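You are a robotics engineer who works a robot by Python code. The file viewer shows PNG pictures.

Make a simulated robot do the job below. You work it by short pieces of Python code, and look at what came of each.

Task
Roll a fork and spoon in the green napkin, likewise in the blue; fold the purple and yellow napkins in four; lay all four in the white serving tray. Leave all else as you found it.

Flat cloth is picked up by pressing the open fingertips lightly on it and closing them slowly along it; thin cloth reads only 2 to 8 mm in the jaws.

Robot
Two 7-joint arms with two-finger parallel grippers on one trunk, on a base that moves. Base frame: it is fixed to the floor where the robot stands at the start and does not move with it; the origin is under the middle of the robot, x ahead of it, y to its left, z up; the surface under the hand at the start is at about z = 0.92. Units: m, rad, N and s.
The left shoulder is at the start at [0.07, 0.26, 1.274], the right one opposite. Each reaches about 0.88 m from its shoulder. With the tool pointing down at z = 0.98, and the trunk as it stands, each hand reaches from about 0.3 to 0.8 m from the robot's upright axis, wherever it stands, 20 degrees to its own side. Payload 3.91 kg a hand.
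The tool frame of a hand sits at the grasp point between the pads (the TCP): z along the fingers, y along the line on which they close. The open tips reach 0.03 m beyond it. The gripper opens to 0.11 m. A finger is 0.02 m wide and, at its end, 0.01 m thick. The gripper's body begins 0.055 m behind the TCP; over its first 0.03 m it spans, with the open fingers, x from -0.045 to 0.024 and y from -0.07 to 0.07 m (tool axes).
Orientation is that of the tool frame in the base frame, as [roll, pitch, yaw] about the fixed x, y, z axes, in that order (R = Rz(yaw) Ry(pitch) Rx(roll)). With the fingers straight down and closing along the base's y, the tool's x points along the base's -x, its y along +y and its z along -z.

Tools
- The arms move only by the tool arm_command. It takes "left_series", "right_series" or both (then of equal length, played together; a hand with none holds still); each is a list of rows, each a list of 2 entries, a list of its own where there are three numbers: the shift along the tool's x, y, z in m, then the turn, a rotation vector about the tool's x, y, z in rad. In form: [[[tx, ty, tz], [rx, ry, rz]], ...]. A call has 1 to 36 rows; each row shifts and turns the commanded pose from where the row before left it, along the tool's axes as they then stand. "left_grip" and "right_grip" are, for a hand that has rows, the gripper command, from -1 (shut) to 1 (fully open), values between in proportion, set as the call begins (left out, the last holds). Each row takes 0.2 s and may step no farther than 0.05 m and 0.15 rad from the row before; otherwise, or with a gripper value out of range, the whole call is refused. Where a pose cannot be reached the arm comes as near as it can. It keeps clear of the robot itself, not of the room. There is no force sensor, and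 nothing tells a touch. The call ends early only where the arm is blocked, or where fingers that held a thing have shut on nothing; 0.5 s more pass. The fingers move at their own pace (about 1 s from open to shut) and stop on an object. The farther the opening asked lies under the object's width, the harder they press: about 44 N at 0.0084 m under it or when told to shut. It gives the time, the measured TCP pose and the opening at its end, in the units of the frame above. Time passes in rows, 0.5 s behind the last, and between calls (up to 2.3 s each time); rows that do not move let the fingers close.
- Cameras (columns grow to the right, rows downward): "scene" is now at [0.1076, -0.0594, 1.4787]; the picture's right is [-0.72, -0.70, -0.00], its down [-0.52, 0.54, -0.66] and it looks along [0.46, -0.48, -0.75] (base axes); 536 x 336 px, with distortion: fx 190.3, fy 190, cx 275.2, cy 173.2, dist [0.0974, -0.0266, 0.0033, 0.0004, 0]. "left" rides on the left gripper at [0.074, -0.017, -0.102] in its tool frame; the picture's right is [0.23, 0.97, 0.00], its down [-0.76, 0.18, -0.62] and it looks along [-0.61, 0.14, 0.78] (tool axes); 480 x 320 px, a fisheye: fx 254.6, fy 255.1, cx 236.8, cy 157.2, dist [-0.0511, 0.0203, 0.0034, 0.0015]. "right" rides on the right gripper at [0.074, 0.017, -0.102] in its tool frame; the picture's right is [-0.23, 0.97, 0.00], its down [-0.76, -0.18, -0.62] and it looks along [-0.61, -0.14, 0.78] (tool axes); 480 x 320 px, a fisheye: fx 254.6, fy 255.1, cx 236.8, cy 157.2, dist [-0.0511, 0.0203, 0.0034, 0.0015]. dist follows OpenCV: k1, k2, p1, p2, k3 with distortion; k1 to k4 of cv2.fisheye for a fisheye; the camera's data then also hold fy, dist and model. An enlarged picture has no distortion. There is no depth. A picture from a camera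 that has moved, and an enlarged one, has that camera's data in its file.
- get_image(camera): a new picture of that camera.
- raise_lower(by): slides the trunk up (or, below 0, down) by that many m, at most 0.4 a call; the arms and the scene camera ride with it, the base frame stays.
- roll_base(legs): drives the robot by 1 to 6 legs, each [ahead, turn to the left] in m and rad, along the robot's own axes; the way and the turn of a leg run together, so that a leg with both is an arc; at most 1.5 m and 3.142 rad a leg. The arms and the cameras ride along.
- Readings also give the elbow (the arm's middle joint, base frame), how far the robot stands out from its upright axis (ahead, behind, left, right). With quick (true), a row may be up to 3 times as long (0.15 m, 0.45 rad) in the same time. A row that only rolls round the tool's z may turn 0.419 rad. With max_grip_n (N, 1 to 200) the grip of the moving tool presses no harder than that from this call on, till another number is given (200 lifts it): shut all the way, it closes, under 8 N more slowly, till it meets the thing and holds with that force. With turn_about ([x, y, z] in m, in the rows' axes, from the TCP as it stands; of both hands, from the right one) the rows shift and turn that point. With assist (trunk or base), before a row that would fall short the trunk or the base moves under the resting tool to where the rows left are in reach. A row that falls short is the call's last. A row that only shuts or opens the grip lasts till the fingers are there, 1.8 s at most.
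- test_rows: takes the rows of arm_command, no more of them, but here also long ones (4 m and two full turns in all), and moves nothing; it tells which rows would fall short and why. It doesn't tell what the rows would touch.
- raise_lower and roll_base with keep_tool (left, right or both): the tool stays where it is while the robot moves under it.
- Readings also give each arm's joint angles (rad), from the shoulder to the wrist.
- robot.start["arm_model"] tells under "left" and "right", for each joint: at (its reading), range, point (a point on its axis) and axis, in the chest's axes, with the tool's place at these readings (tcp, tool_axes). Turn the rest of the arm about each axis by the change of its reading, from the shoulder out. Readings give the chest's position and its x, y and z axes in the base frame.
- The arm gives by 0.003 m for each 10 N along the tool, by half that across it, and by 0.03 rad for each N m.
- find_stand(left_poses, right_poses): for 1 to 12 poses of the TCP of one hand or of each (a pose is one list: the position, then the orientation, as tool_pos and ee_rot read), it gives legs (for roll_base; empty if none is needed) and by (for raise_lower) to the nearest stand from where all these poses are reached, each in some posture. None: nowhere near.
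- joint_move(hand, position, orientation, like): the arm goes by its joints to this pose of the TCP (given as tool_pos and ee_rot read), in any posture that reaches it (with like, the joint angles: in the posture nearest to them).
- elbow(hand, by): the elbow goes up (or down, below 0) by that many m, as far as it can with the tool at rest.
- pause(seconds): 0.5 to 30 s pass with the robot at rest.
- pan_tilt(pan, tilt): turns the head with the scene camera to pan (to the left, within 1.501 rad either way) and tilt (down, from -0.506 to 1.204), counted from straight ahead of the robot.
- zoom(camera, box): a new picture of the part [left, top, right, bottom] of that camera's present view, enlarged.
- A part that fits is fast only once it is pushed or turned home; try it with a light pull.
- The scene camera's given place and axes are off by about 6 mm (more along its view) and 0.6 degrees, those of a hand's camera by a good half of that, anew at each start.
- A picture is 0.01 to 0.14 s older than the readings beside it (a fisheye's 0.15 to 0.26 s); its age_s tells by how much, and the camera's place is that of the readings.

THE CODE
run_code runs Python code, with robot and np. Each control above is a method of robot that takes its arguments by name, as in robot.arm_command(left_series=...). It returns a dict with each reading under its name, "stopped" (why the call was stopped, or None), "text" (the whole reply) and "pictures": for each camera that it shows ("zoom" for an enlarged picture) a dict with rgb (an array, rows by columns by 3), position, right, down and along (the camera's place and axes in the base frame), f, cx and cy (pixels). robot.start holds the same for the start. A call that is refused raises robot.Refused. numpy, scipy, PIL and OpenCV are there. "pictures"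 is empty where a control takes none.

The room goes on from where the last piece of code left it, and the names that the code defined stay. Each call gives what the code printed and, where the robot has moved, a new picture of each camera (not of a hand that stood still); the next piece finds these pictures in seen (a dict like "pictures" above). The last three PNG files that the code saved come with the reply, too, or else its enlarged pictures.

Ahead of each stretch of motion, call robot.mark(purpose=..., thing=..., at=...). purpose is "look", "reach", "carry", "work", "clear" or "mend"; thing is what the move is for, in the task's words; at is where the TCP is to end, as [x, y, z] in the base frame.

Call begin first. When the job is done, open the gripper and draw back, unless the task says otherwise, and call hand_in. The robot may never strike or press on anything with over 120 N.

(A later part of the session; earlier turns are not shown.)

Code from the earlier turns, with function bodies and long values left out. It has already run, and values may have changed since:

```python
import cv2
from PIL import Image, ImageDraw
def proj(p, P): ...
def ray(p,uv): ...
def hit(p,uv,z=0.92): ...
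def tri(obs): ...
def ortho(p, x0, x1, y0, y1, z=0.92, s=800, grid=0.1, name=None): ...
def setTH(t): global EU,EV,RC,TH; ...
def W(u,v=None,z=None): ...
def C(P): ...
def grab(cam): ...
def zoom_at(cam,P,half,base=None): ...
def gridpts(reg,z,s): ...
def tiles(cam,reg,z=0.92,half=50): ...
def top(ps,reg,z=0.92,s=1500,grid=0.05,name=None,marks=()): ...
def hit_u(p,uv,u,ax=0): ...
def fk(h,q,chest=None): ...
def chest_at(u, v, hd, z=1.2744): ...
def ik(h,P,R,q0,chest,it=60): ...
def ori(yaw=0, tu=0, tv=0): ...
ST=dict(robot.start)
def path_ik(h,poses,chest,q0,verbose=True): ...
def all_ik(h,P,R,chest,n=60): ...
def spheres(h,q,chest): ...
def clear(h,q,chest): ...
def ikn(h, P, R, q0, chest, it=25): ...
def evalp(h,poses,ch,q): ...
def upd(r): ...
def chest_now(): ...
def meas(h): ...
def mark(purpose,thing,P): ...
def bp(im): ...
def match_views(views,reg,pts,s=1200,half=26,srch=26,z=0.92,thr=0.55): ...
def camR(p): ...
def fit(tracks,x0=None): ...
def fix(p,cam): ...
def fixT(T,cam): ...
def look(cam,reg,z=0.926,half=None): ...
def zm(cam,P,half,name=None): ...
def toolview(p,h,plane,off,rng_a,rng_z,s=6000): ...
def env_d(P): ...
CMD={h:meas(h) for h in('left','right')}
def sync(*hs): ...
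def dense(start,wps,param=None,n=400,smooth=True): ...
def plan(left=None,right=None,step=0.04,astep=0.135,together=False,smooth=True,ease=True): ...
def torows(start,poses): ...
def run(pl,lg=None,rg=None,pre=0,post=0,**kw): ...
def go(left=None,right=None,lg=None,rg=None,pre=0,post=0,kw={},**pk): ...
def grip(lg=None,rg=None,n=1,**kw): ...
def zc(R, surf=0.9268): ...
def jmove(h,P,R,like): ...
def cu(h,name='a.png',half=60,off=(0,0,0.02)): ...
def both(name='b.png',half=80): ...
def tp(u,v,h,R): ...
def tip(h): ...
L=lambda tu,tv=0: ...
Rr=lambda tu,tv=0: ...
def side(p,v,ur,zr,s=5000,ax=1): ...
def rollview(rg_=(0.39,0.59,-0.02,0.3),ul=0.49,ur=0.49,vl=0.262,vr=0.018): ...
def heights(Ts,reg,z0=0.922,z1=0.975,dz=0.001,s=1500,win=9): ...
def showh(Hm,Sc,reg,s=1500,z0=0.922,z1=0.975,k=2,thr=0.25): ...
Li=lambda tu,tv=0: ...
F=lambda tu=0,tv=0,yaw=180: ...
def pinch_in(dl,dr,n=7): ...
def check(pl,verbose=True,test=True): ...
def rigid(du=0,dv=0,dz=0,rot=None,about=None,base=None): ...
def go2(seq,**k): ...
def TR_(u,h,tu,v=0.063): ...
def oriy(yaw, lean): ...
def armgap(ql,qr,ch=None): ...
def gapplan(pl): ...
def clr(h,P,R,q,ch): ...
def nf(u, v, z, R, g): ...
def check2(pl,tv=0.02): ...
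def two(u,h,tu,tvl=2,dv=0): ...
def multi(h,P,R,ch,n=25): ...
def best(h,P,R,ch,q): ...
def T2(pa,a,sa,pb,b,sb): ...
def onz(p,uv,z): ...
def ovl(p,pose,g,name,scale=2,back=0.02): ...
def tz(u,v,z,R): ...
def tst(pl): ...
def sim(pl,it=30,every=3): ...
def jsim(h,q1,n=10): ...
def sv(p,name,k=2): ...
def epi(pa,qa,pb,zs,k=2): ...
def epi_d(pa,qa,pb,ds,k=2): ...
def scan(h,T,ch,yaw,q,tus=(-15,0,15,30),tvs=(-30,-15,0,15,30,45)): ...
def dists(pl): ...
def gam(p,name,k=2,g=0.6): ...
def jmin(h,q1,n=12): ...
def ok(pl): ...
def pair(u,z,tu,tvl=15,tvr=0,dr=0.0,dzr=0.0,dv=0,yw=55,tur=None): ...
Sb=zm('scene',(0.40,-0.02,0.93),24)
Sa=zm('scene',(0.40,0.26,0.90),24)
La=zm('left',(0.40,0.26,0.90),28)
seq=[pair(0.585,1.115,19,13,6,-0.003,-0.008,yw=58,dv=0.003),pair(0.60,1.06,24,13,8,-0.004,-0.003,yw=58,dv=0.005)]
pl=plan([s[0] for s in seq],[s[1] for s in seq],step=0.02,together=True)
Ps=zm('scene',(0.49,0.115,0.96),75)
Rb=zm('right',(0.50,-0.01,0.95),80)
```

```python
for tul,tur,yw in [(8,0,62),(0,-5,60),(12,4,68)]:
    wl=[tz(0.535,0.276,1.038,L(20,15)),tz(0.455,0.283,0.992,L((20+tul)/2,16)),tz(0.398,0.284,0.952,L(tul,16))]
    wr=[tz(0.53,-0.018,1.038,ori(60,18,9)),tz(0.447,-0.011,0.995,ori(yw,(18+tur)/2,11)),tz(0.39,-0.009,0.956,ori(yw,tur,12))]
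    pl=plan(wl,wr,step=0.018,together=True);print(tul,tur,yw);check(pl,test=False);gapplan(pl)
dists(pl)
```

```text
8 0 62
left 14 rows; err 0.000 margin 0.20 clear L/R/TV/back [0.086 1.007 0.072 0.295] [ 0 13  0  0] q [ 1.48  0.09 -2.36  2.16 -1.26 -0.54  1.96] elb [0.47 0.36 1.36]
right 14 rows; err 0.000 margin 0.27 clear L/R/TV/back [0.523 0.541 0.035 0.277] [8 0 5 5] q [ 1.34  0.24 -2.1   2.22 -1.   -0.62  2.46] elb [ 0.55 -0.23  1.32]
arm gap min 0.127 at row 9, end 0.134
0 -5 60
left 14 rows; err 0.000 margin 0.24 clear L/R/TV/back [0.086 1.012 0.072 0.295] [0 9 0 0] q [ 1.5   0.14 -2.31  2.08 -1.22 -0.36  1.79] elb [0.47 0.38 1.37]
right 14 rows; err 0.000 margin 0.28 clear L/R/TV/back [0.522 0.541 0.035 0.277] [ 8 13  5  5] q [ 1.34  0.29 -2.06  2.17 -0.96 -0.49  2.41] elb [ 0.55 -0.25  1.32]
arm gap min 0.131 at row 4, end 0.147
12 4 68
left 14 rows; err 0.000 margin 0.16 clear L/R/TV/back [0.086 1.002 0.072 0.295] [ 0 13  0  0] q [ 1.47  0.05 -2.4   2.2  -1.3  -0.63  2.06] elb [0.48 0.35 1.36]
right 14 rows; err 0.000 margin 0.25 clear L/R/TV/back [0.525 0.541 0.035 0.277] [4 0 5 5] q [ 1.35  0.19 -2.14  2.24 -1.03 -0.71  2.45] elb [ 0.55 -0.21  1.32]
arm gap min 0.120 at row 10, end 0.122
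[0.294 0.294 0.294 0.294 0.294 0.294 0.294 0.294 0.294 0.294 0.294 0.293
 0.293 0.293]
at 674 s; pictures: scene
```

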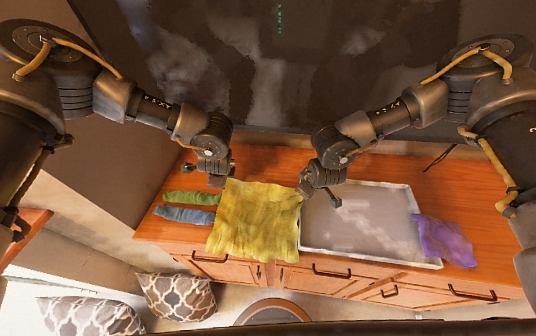

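```python
wl=[tz(0.535,0.276,1.038,L(20,15)),tz(0.455,0.283,0.992,L(15,16)),tz(0.400,0.284,0.953,L(10,15))]
wr=[tz(0.53,-0.018,1.038,ori(60,18,9)),tz(0.447,-0.011,0.997,ori(60,10,11)),tz(0.394,-0.008,0.958,ori(60,2,12))]
pl=plan(wl,wr,step=0.017,together=True);check2(pl)
mark('work','yellow napkin',wl[-1][0]);run(pl)
reg=(0.34,0.62,-0.08,0.34)
top(look('scene',reg),reg,z=0.93,s=2400,name='z.png');both(half=70)
top(look('left',(0.36,0.60,0.17,0.34)),(0.34,0.62,0.14,0.36),z=0.928,s=2800,name='a.png');
```

```text
left 15 rows; err 0.000 margin 0.20 clear L/R/TV/back [0.086 1.007 0.072 0.295] [ 0 10  0  0] q [ 1.48  0.1  -2.37  2.19 -1.26 -0.6   1.98] elb [0.47 0.36 1.36]
right 15 rows; err 0.000 margin 0.25 clear L/R/TV/back [0.522 0.541 0.035 0.277] [9 0 5 5] q [ 1.35  0.22 -2.11  2.23 -1.01 -0.65  2.53] elb [ 0.55 -0.22  1.32]
left t677.9 at [0.3955 0.2772 0.9753] dev mm [-0.4 -0.6 -0.5] rot [-0.005 -0.001 -0.005] w 0.0018 elb [0.47 0.37 1.36] cl [0.11  1.011 0.128]
right t677.9 at [ 0.3911 -0.0113  0.9806] dev mm [-2.1  1.7 -0.9] rot [-0.002  0.005  0.003] w 0.0016 elb [ 0.55 -0.21  1.33] cl [0.522 0.575 0.046]
at 678 s; pictures: scene, right, left, z.png, b.png, a.png
```

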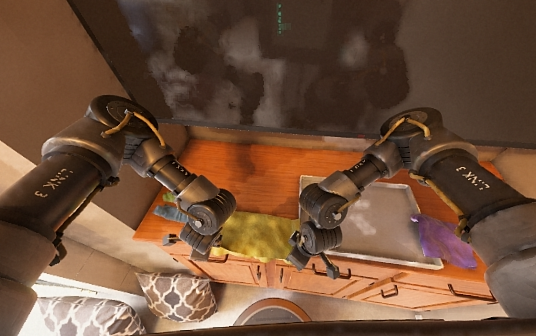

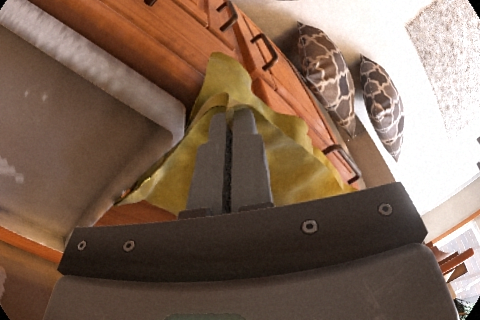

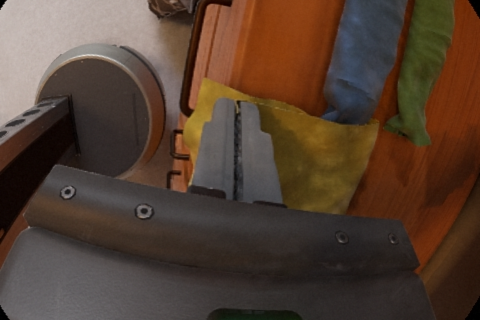

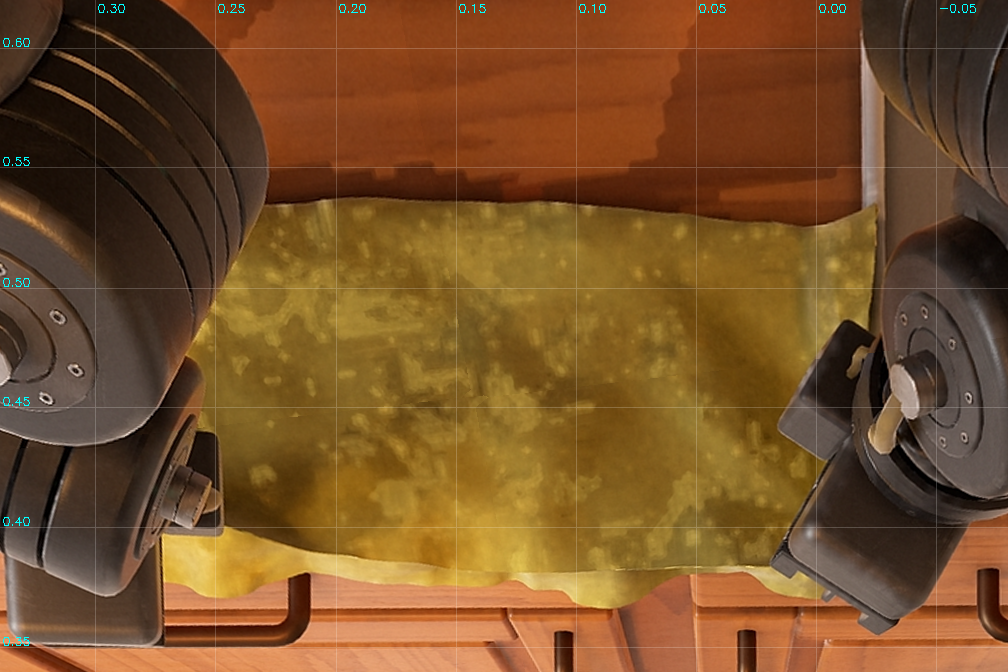

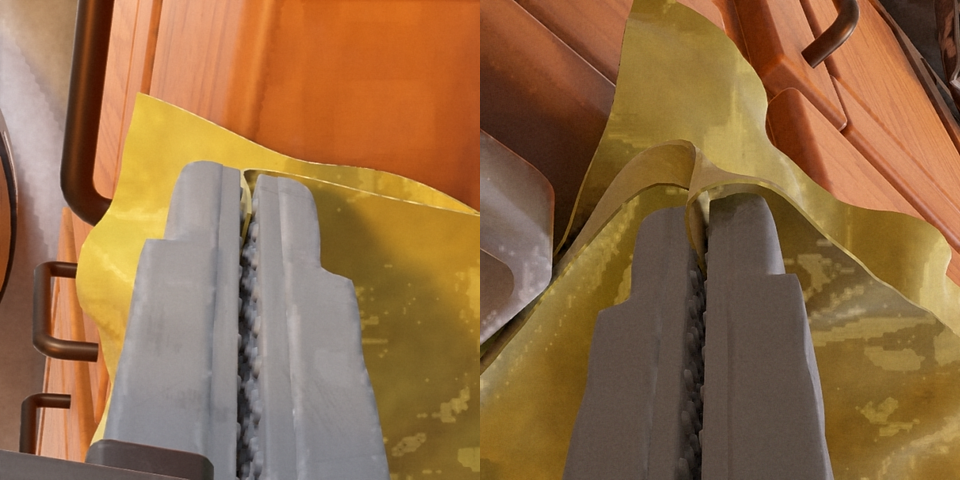

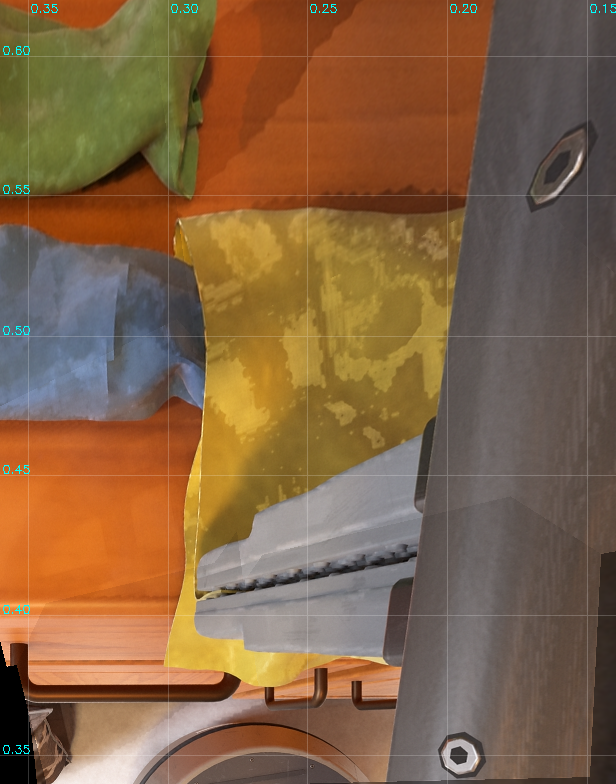

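```python
wl=[tz(0.397,0.287,0.939,L(10,15))];wr=[tz(0.392,-0.006,0.949,ori(60,2,12))]
pl=plan(wl,wr,step=0.008,together=True);check2(pl);run(pl)
wl=[tz(0.394,0.285,0.965,L(9,15)),tz(0.40,0.295,1.02,L(4,18))]
wr=[tz(0.390,-0.009,0.975,ori(60,2,12)),tz(0.40,-0.005,1.025,ori(70,0,9))]
pl=plan(wl,wr,step=0.022,together=True);check2(pl)
mark('clear','yellow napkin',wl[-1][0]);run(pl,lg=0.026,rg=0.018,pre=3)
reg=(0.34,0.62,-0.08,0.34)
top(look('scene',reg),reg,z=0.93,s=2400,name='z.png');both(half=110)
```

```text
left 3 rows; err 0.000 margin 0.19 clear L/R/TV/back [0.106 1.011 0.128 0.37 ] [2 0 0 0] q [ 1.43  0.12 -2.37  2.15 -1.27 -0.63  1.95] elb [0.47 0.37 1.34]
right 3 rows; err 0.000 margin 0.30 clear L/R/TV/back [0.522 0.565 0.047 0.289] [2 2 0 0] q [ 1.32  0.22 -2.11  2.2  -1.01 -0.67  2.51] elb [ 0.55 -0.22  1.31]
left t679.0 at [0.3918 0.2798 0.9616] dev mm [-1.1 -1.  -0.2] rot [-0.005 -0.003 -0.005] w 0.0018 elb [0.47 0.37 1.35] cl [0.11  1.014 0.13 ]
right t679.0 at [ 0.3892 -0.0093  0.9723] dev mm [-2.   1.7 -0.2] rot [-0.003  0.003  0.003] w 0.0016 elb [ 0.55 -0.21  1.32] cl [0.521 0.576 0.048]
left 5 rows; err 0.000 margin 0.19 clear L/R/TV/back [0.11  1.008 0.122 0.364] [0 2 2 2] q [ 1.68  0.1  -2.33  2.29 -1.24 -0.33  1.98] elb [0.48 0.36 1.44]
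right 5 rows; err 0.000 margin 0.18 clear L/R/TV/back [0.521 0.572 0.036 0.278] [4 0 4 4] q [ 1.57  0.15 -2.08  2.33 -1.05 -0.44  2.56] elb [ 0.56 -0.2   1.4 ]
left t681.7 at [0.398  0.2873 1.0424] dev mm [-0.4 -0.2 -0.4] rot [-0.003 -0.002 -0.003] w 0.0259 elb [0.48 0.37 1.42] cl [0.102 1.013 0.124]
right t681.7 at [ 0.3985 -0.0068  1.0481] dev mm [-1.5  2.  -0.6] rot [0.002 0.003 0.005] w 0.0177 elb [ 0.56 -0.19  1.4 ] cl [0.519 0.598 0.036]
at 682 s; pictures: scene, right, left, z.png, b.png
```

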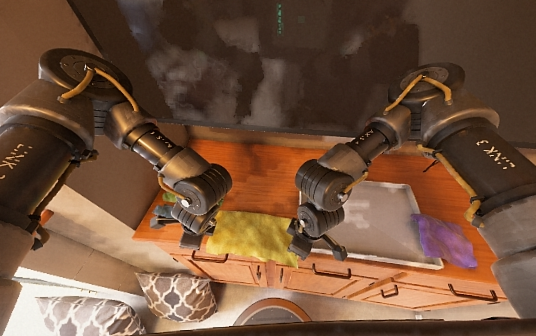

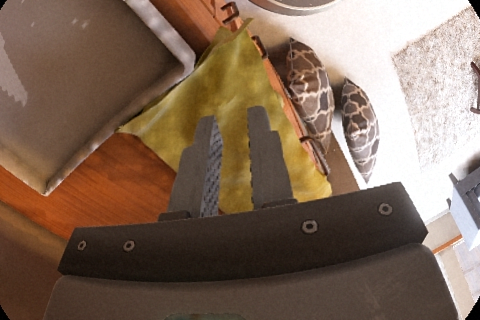

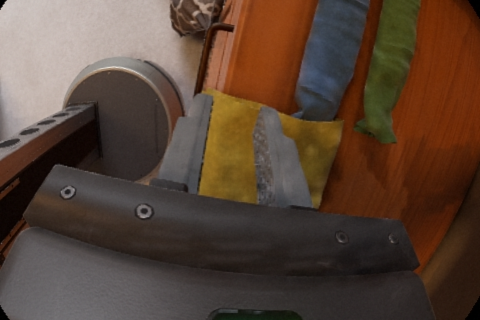

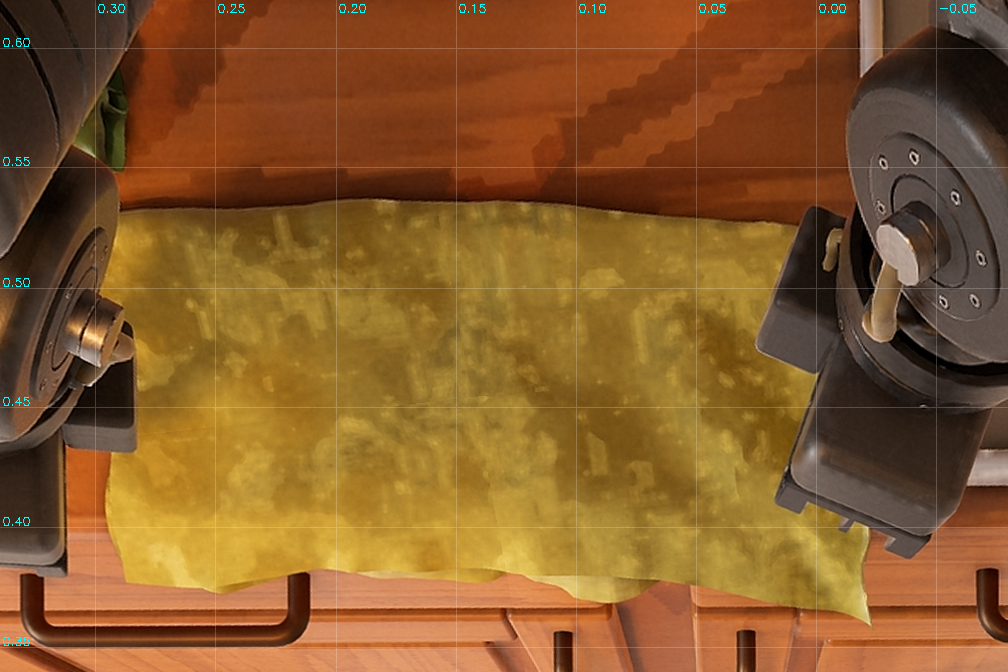

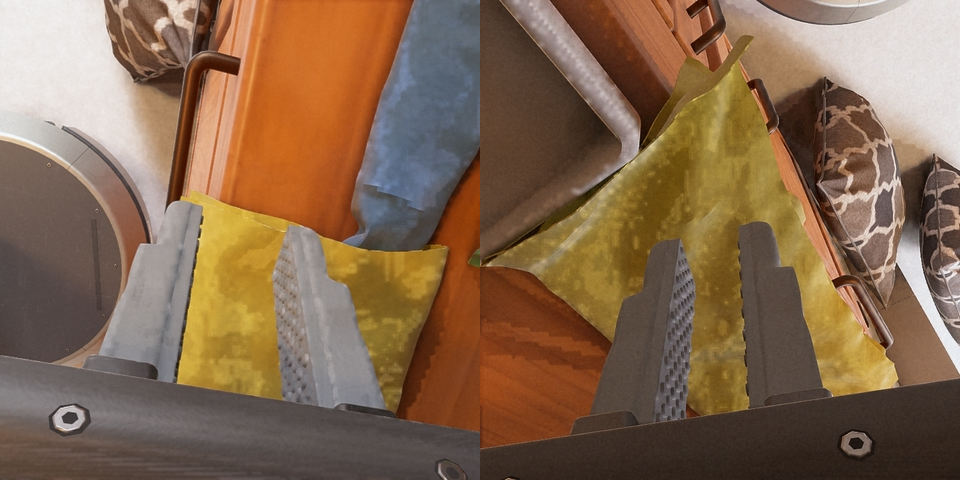

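```python
G=tp(0.457,0.133,-0.0028,F(1,0))
wl=[tz(0.42,0.345,1.08,L(2,25)),tz(0.44,0.40,1.13,L(0,31))]
wr=[tz(0.43,0.06,1.03,ori(125,0,6)),tz(0.456,0.128,0.985,ori(174,1,1)),tp(0.457,0.133,0.014,F(1,0))]
pl=plan(wl,wr,step=0.03,astep=0.14);check2(pl);gapplan(pl)
mark('reach','yellow napkin midline',G[0]);run(pl,rg=0.082)
d=meas('right')[0]-CMD['right'][0];print(d)
go(None,[(G[0]-d*[1,1,0]-[0,0,d[2]-0.0008],G[1])],step=0.006)
Ps=zm('scene',(0.47,0.13,0.94),65);sv(Ps,'b.png')
grip(rg=0.055,n=4,max_grip_n=7)
cu('right','a.png',130);Ps=zm('scene',(0.47,0.13,0.94),65);sv(Ps,'z.png')
```

```text
left 16 rows; err 0.000 margin 0.16 clear L/R/TV/back [0.068 1.013 0.123 0.365] [15  0  0  0] q [ 2.    0.23 -2.4   2.27 -1.29 -0.02  1.7 ] elb [0.44 0.41 1.55]
right 16 rows; err 0.000 margin 0.17 clear L/R/TV/back [0.348 0.6   0.036 0.278] [15  0  0  0] q [ 1.43 -0.23 -2.12  1.56 -1.06 -0.14  0.38] elb [ 0.52 -0.06  1.35]
arm gap min 0.038 at row 11, end 0.062
left t685.5 at [0.4393 0.3874 1.1495] dev mm [-0.7 -0.2 -1.1] rot [-0.007  0.001  0.003] w 0.0259 elb [0.44 0.42 1.54] cl [0.059 1.066 0.161]
right t685.5 at [0.4536 0.1349 0.964 ] dev mm [-3.   1.9 -1.2] rot [0.    0.003 0.006] w 0.0824 elb [ 0.52 -0.06  1.34] cl [0.346 0.628 0.08 ]
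[-0.00301331  0.00186082 -0.00119634]
right t686.7 at [0.4568 0.1336 0.9513] dev mm [-2.8  2.4  0.9] rot [0.002 0.005 0.004] w 0.0824 elb [ 0.52 -0.06  1.33] cl [0.348 0.629 0.082]
right t689.7 at [0.457  0.1336 0.9513] dev mm [-2.6  2.5  0.9] rot [0.002 0.006 0.002] w 0.0545 elb [ 0.52 -0.06  1.33] cl [0.347 0.628 0.082]
at 690 s; pictures: scene, right, left, b.png, a.png, z.png
```

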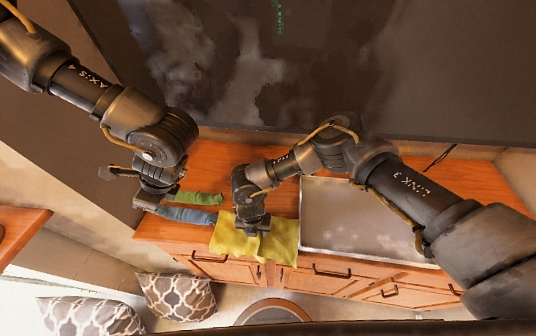

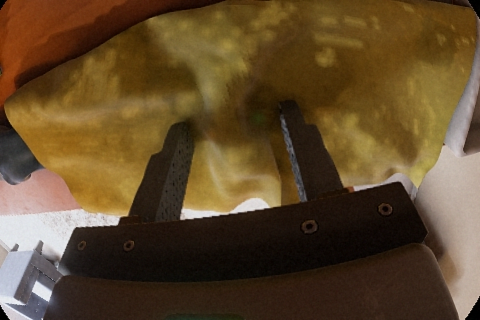

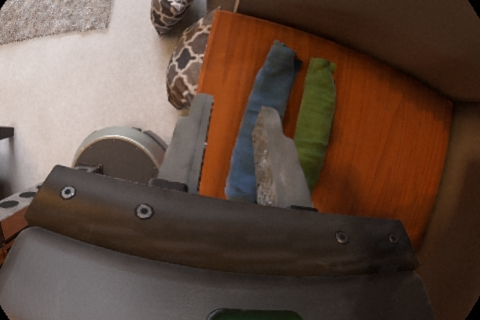

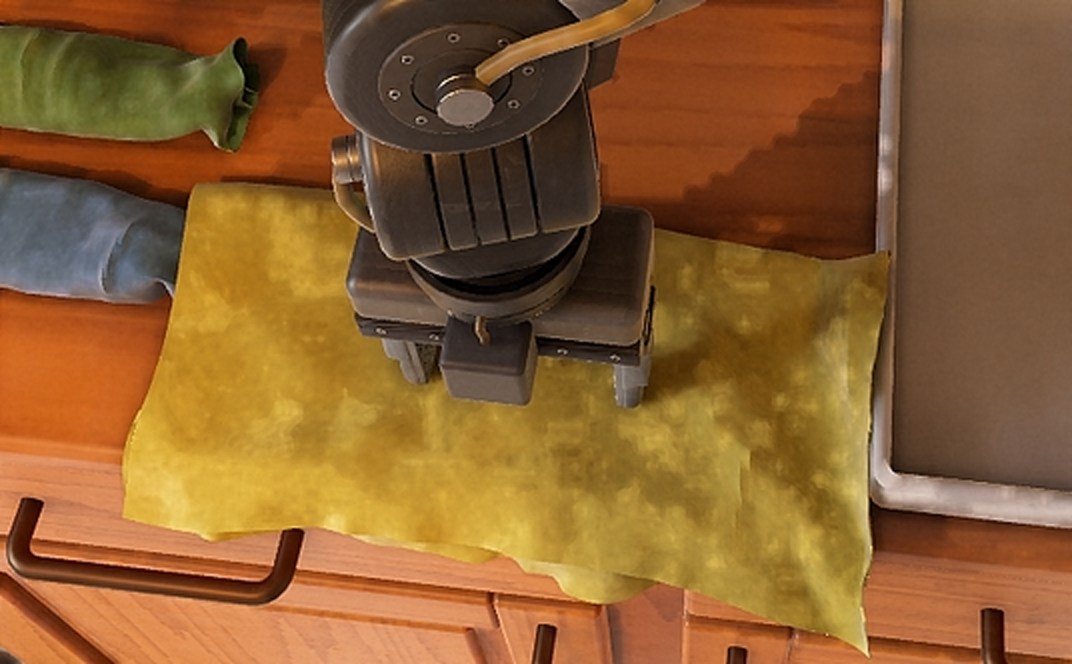

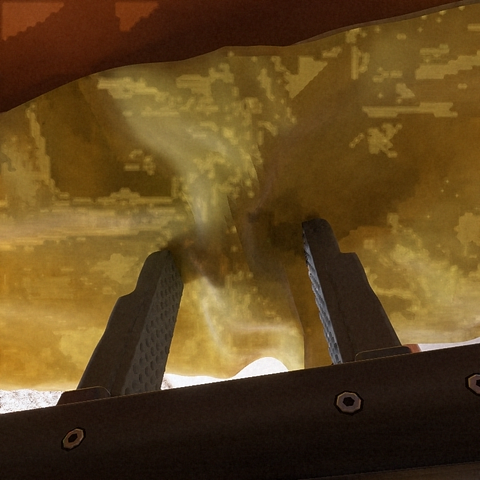

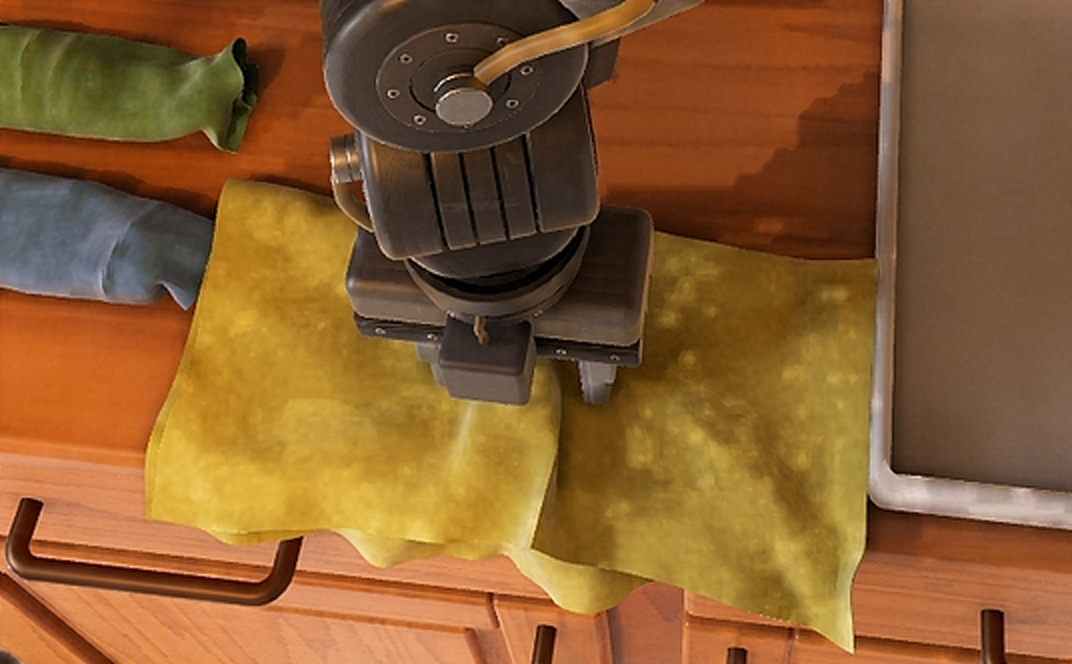

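```python
mark('work','yellow napkin',CMD['right'][0])
P,R=CMD['right']
run({'right':[(P+[0,0,0.001*(i+1)/8],R) for i in range(8)]},rg=0,post=2,max_grip_n=7)
gam(cu('right',None,130),'a.png',1.5,0.8);Ps=zm('scene',(0.47,0.13,0.94),65);sv(Ps,'z.png')
```

```text
right t695.5 at [0.4568 0.1335 0.9514] dev mm [-2.8  2.3  0. ] rot [0.004 0.005 0.002] w 0.0116 elb [ 0.52 -0.06  1.33] cl [0.348 0.628 0.081]
at 696 s; pictures: scene, right, a.png, z.png
```

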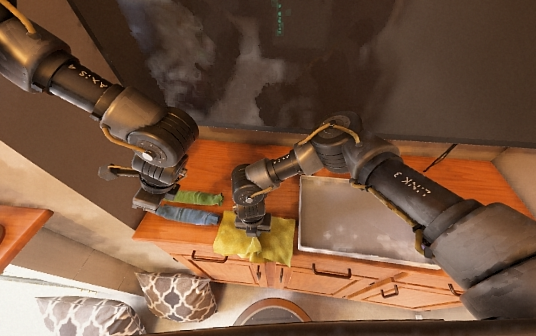

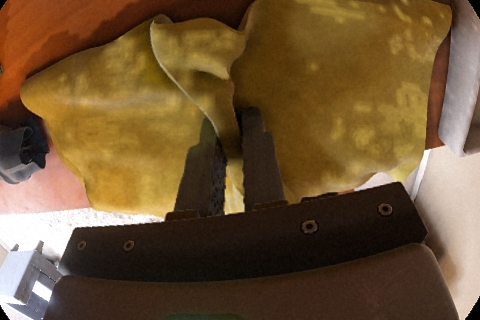

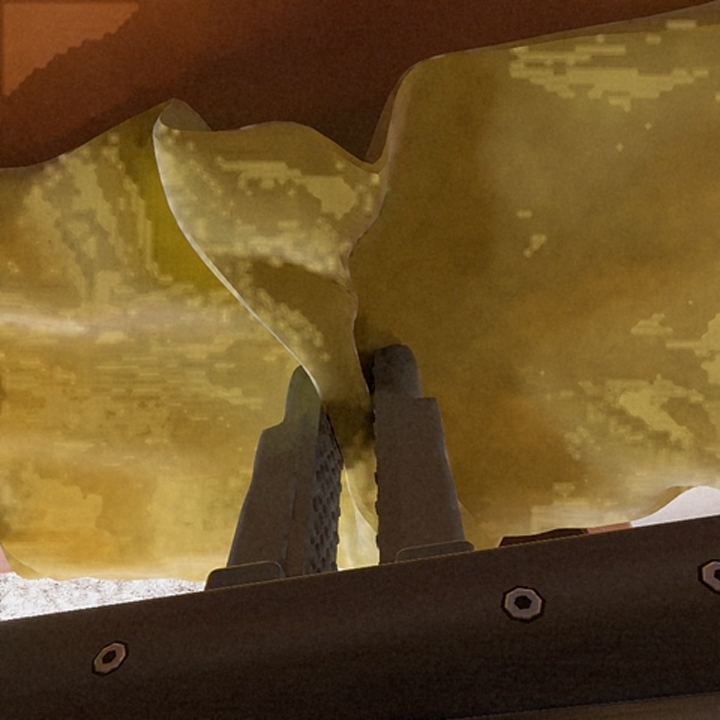

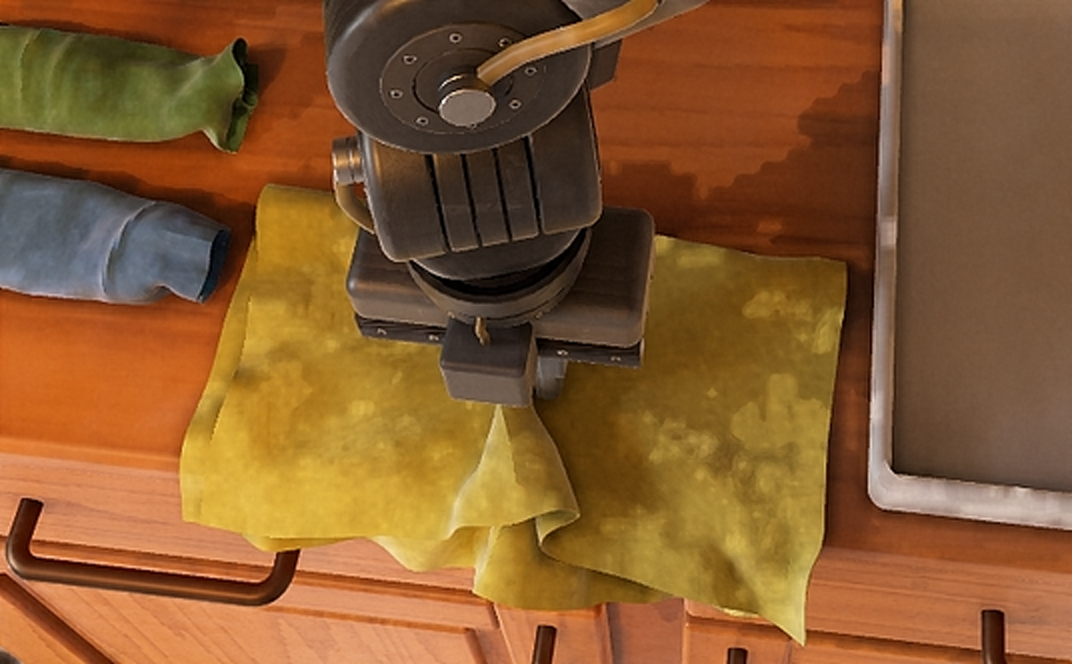

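```python
w=[tp(0.465,0.131,0.07,F(1,2)),tp(0.485,0.125,0.14,F(2,4)),tp(0.505,0.10,0.19,F(3,5))]
pl=plan(None,w,step=0.02);check2(pl);gapplan(pl)
mark('work','yellow napkin',w[-1][0]);run(pl,rg=0,pre=1,max_grip_n=12)
gam(cu('right',None,140),'a.png',1.6,0.8);Ps=zm('scene',(0.50,0.10,1.04),45);sv(Ps,'z.png')
```

```text
right 12 rows; err 0.000 margin 0.20 clear L/R/TV/back [0.35  0.624 0.057 0.299] [ 0 11 10 10] q [ 1.85 -0.02 -1.97  1.9  -1.05  0.05  0.49] elb [ 0.54 -0.13  1.51]
arm gap min 0.039 at row 6, end 0.072
right t698.9 at [0.5021 0.1005 1.1396] dev mm [-1.6  2.6 -1.5] rot [-0.007  0.003  0.004] w 0.0109 elb [ 0.55 -0.14  1.47] cl [0.386 0.622 0.048]
at 699 s; pictures: scene, right, a.png, z.png
```

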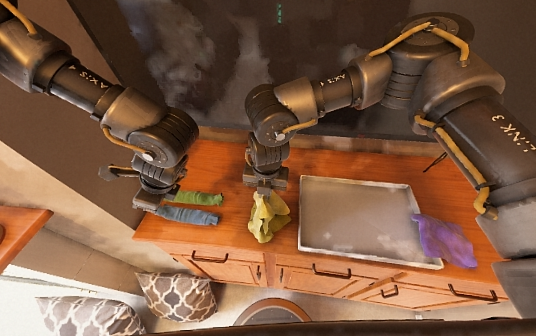

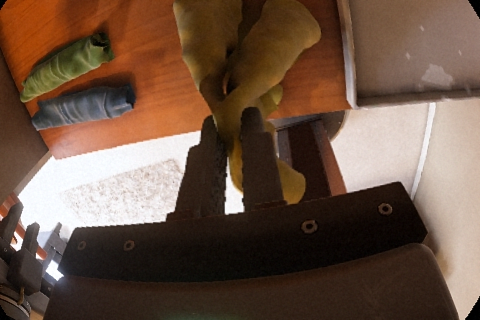

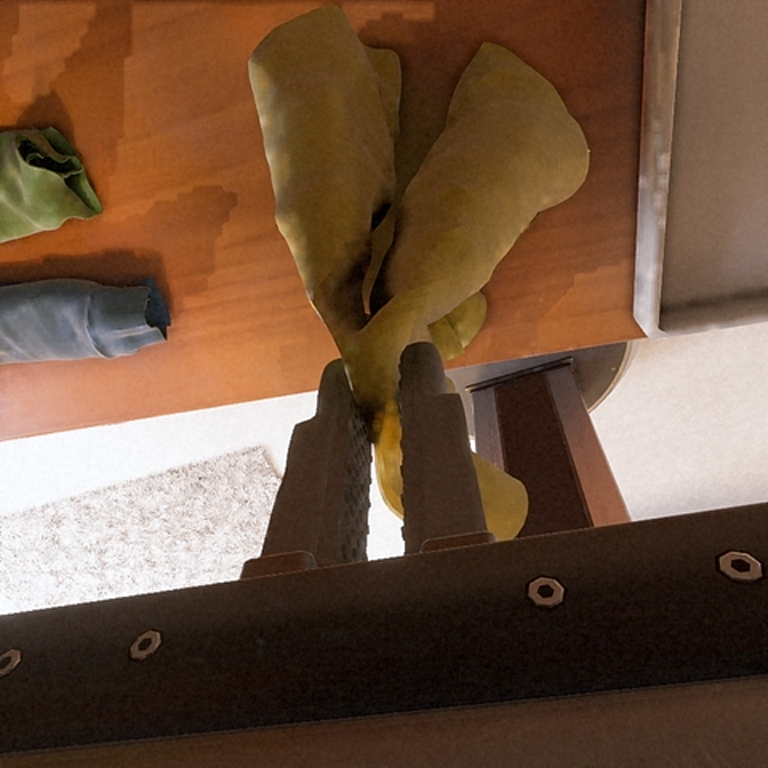

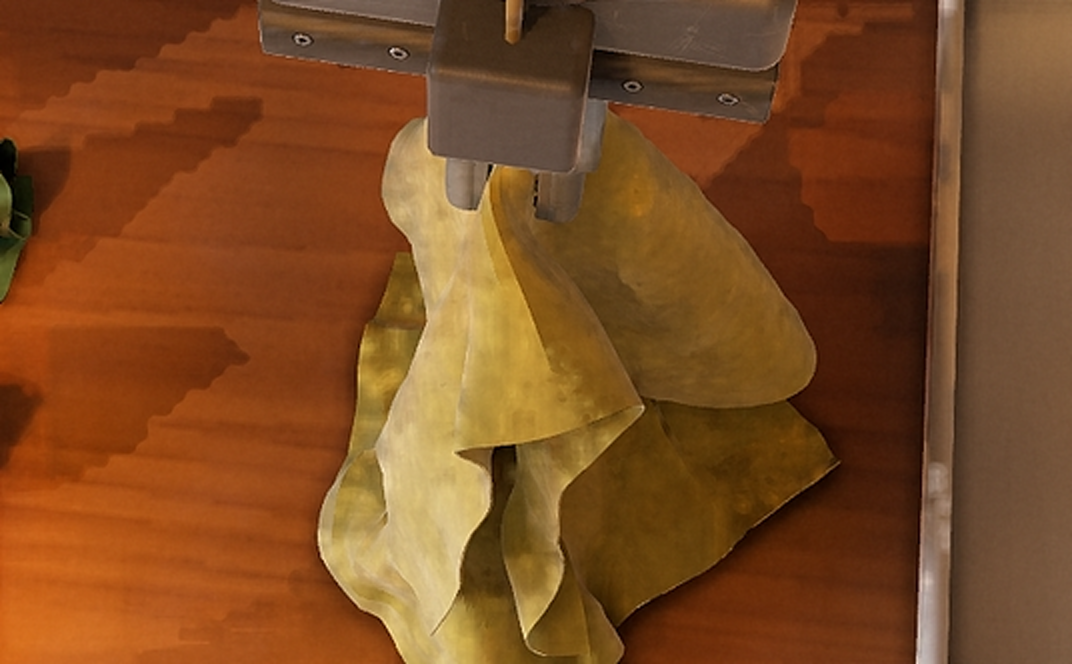

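```python
Ps=zm('scene',(0.47,0.10,1.0),55);sv(Ps,'z.png',2.4)
gam(zm('right',(0.52,0.10,0.98),120),'a.png',2,0.7)
```

```text
at 700 s; pictures: z.png, a.png
```

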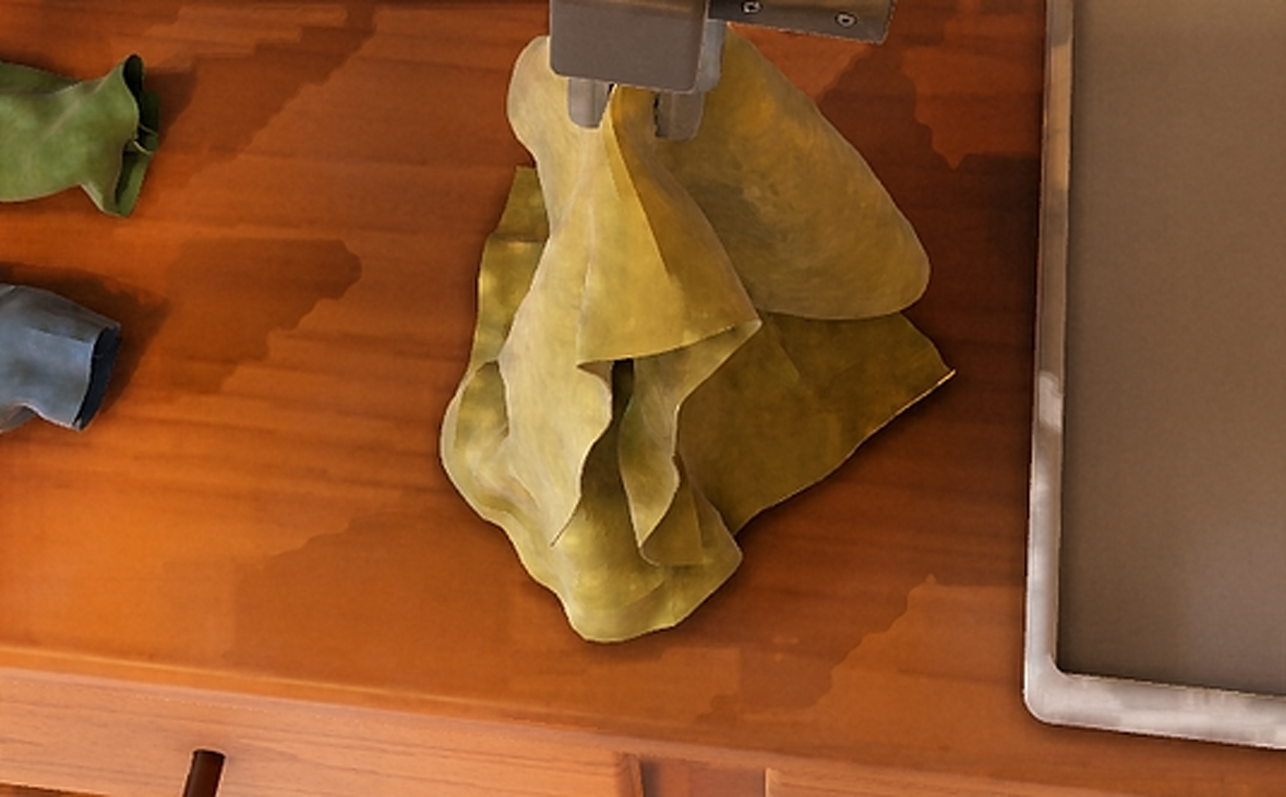

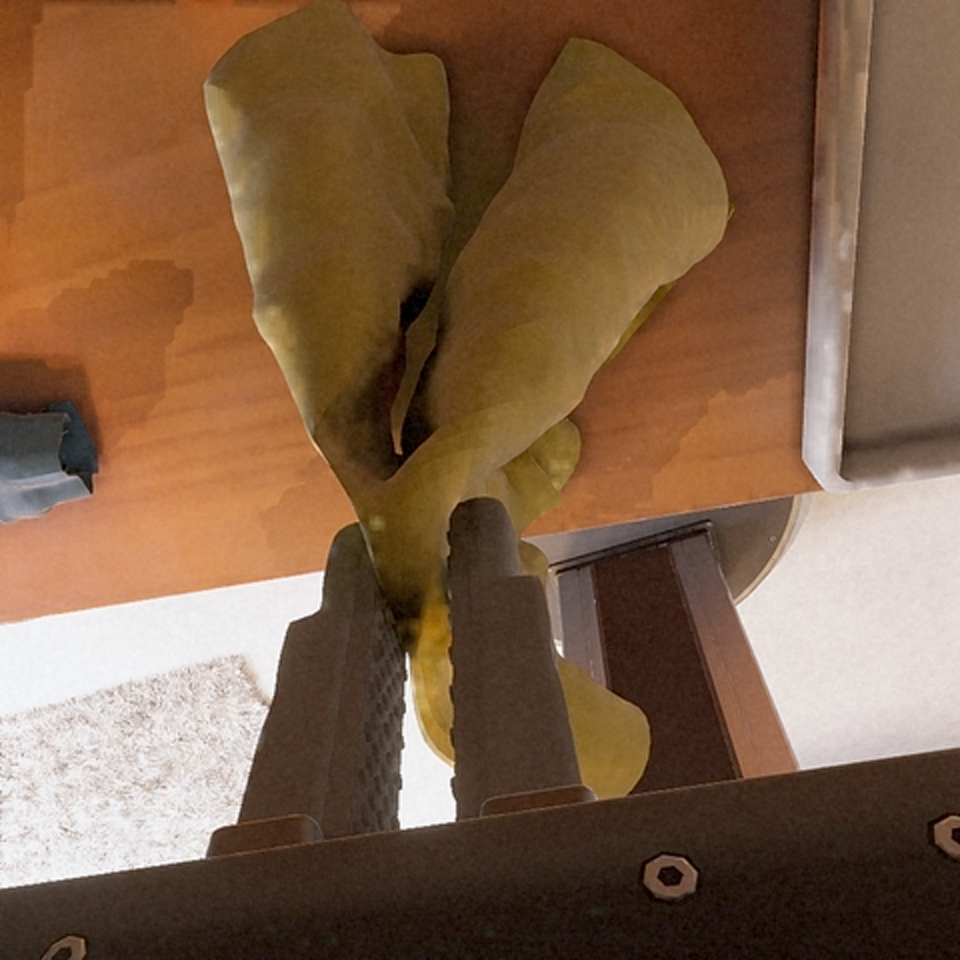

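```python
print(tip('left'),tip('right'))
p=robot.get_image(camera='scene')['pictures']['scene']
sv(p,'s.png',2)
pl_=robot.get_image(camera='left')['pictures']['left']
sv(pl_,'l.png',2)
pr_=robot.get_image(camera='right')['pictures']['right']
sv(pr_,'r.png',2)
```

```text
[0.4397144  0.39968226 1.12884146] [0.5033018  0.10243015 1.11570661]
at 700 s; pictures: s.png, l.png, r.png
```

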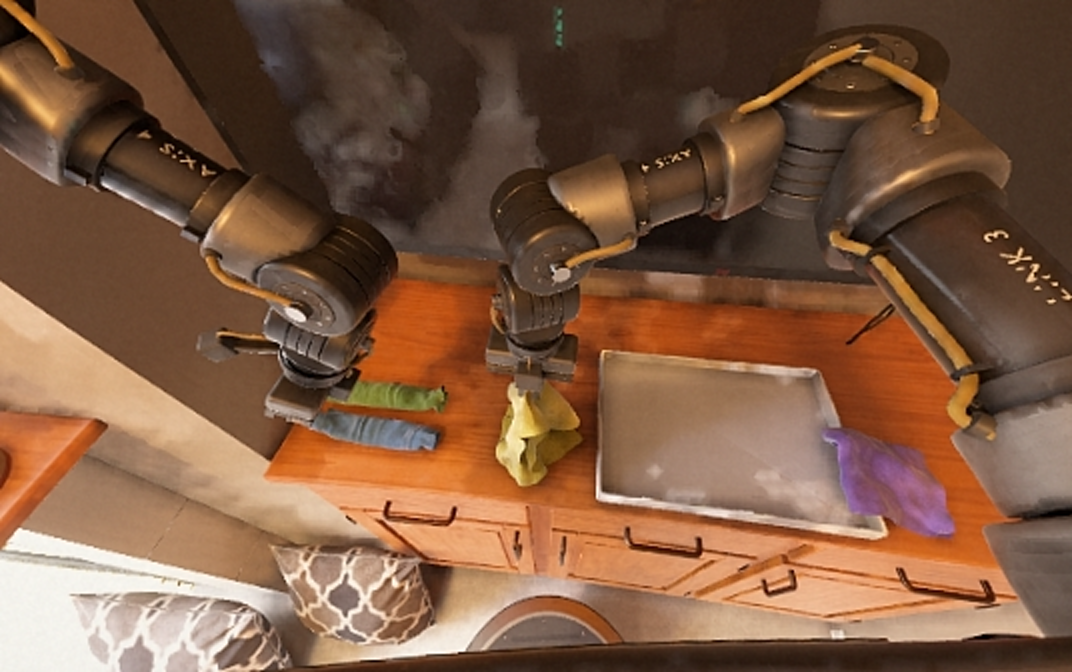

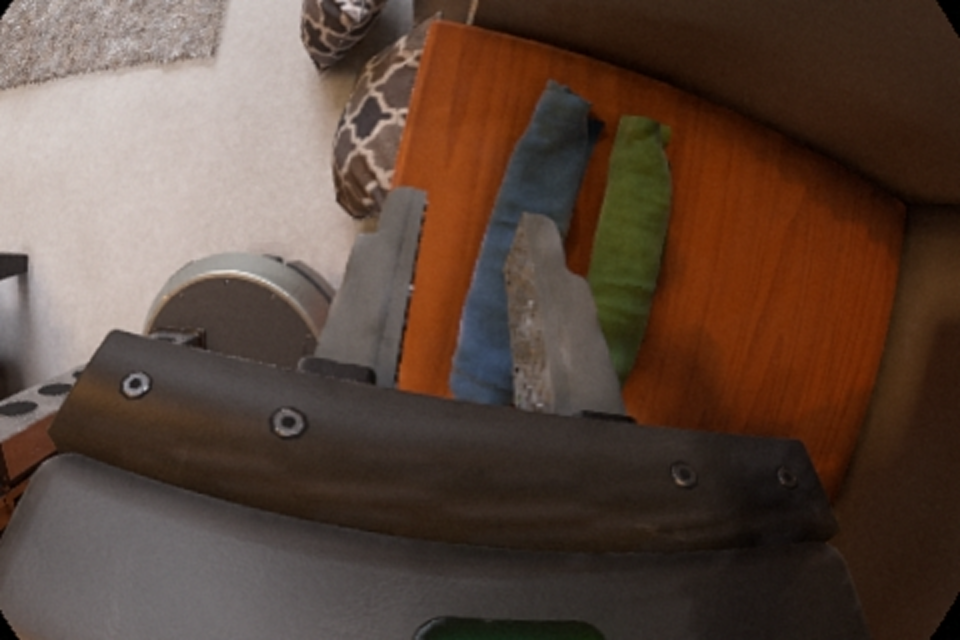

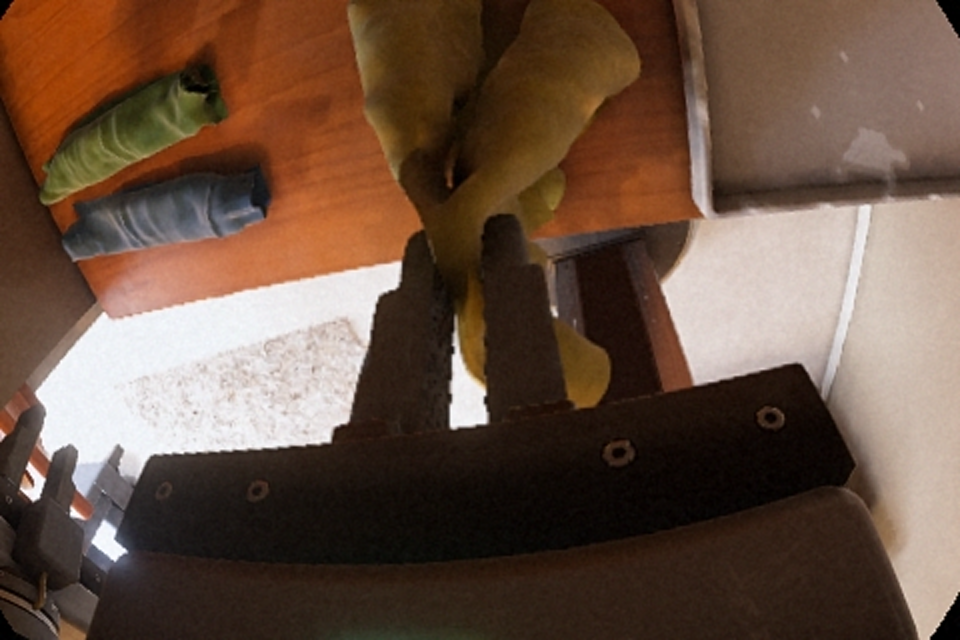

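```python
pz=zm('scene',[0.48,0.09,1.02],42,'z1.png')
```

```text
at 700 s; pictures: z1.png
```

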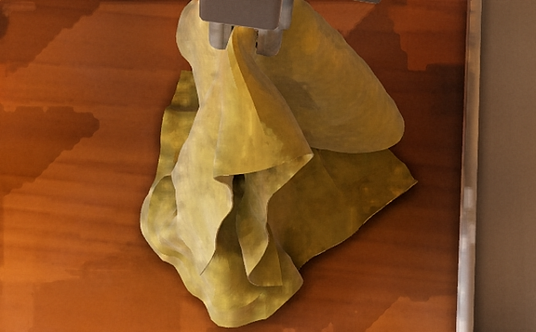

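```python
pz=zm('scene',[0.46,0.09,1.0],30,None); sv(pz,'z1.png',2)
print(C(pz['position']))
print(ST['left_joint angles'],ST['right_joint angles'])
for q in [(200,275),(283,285),(415,182),(312,154),(215,176)]:
    pass
```

```text
[0.20707972 0.03858215 1.61054802]
[1.984, 0.253, -2.368, 2.271, -1.326, -0.017, 1.693] [1.735, 0.005, -1.824, 1.876, -1.229, 0.003, 0.445]
at 700 s; pictures: z1.png
```

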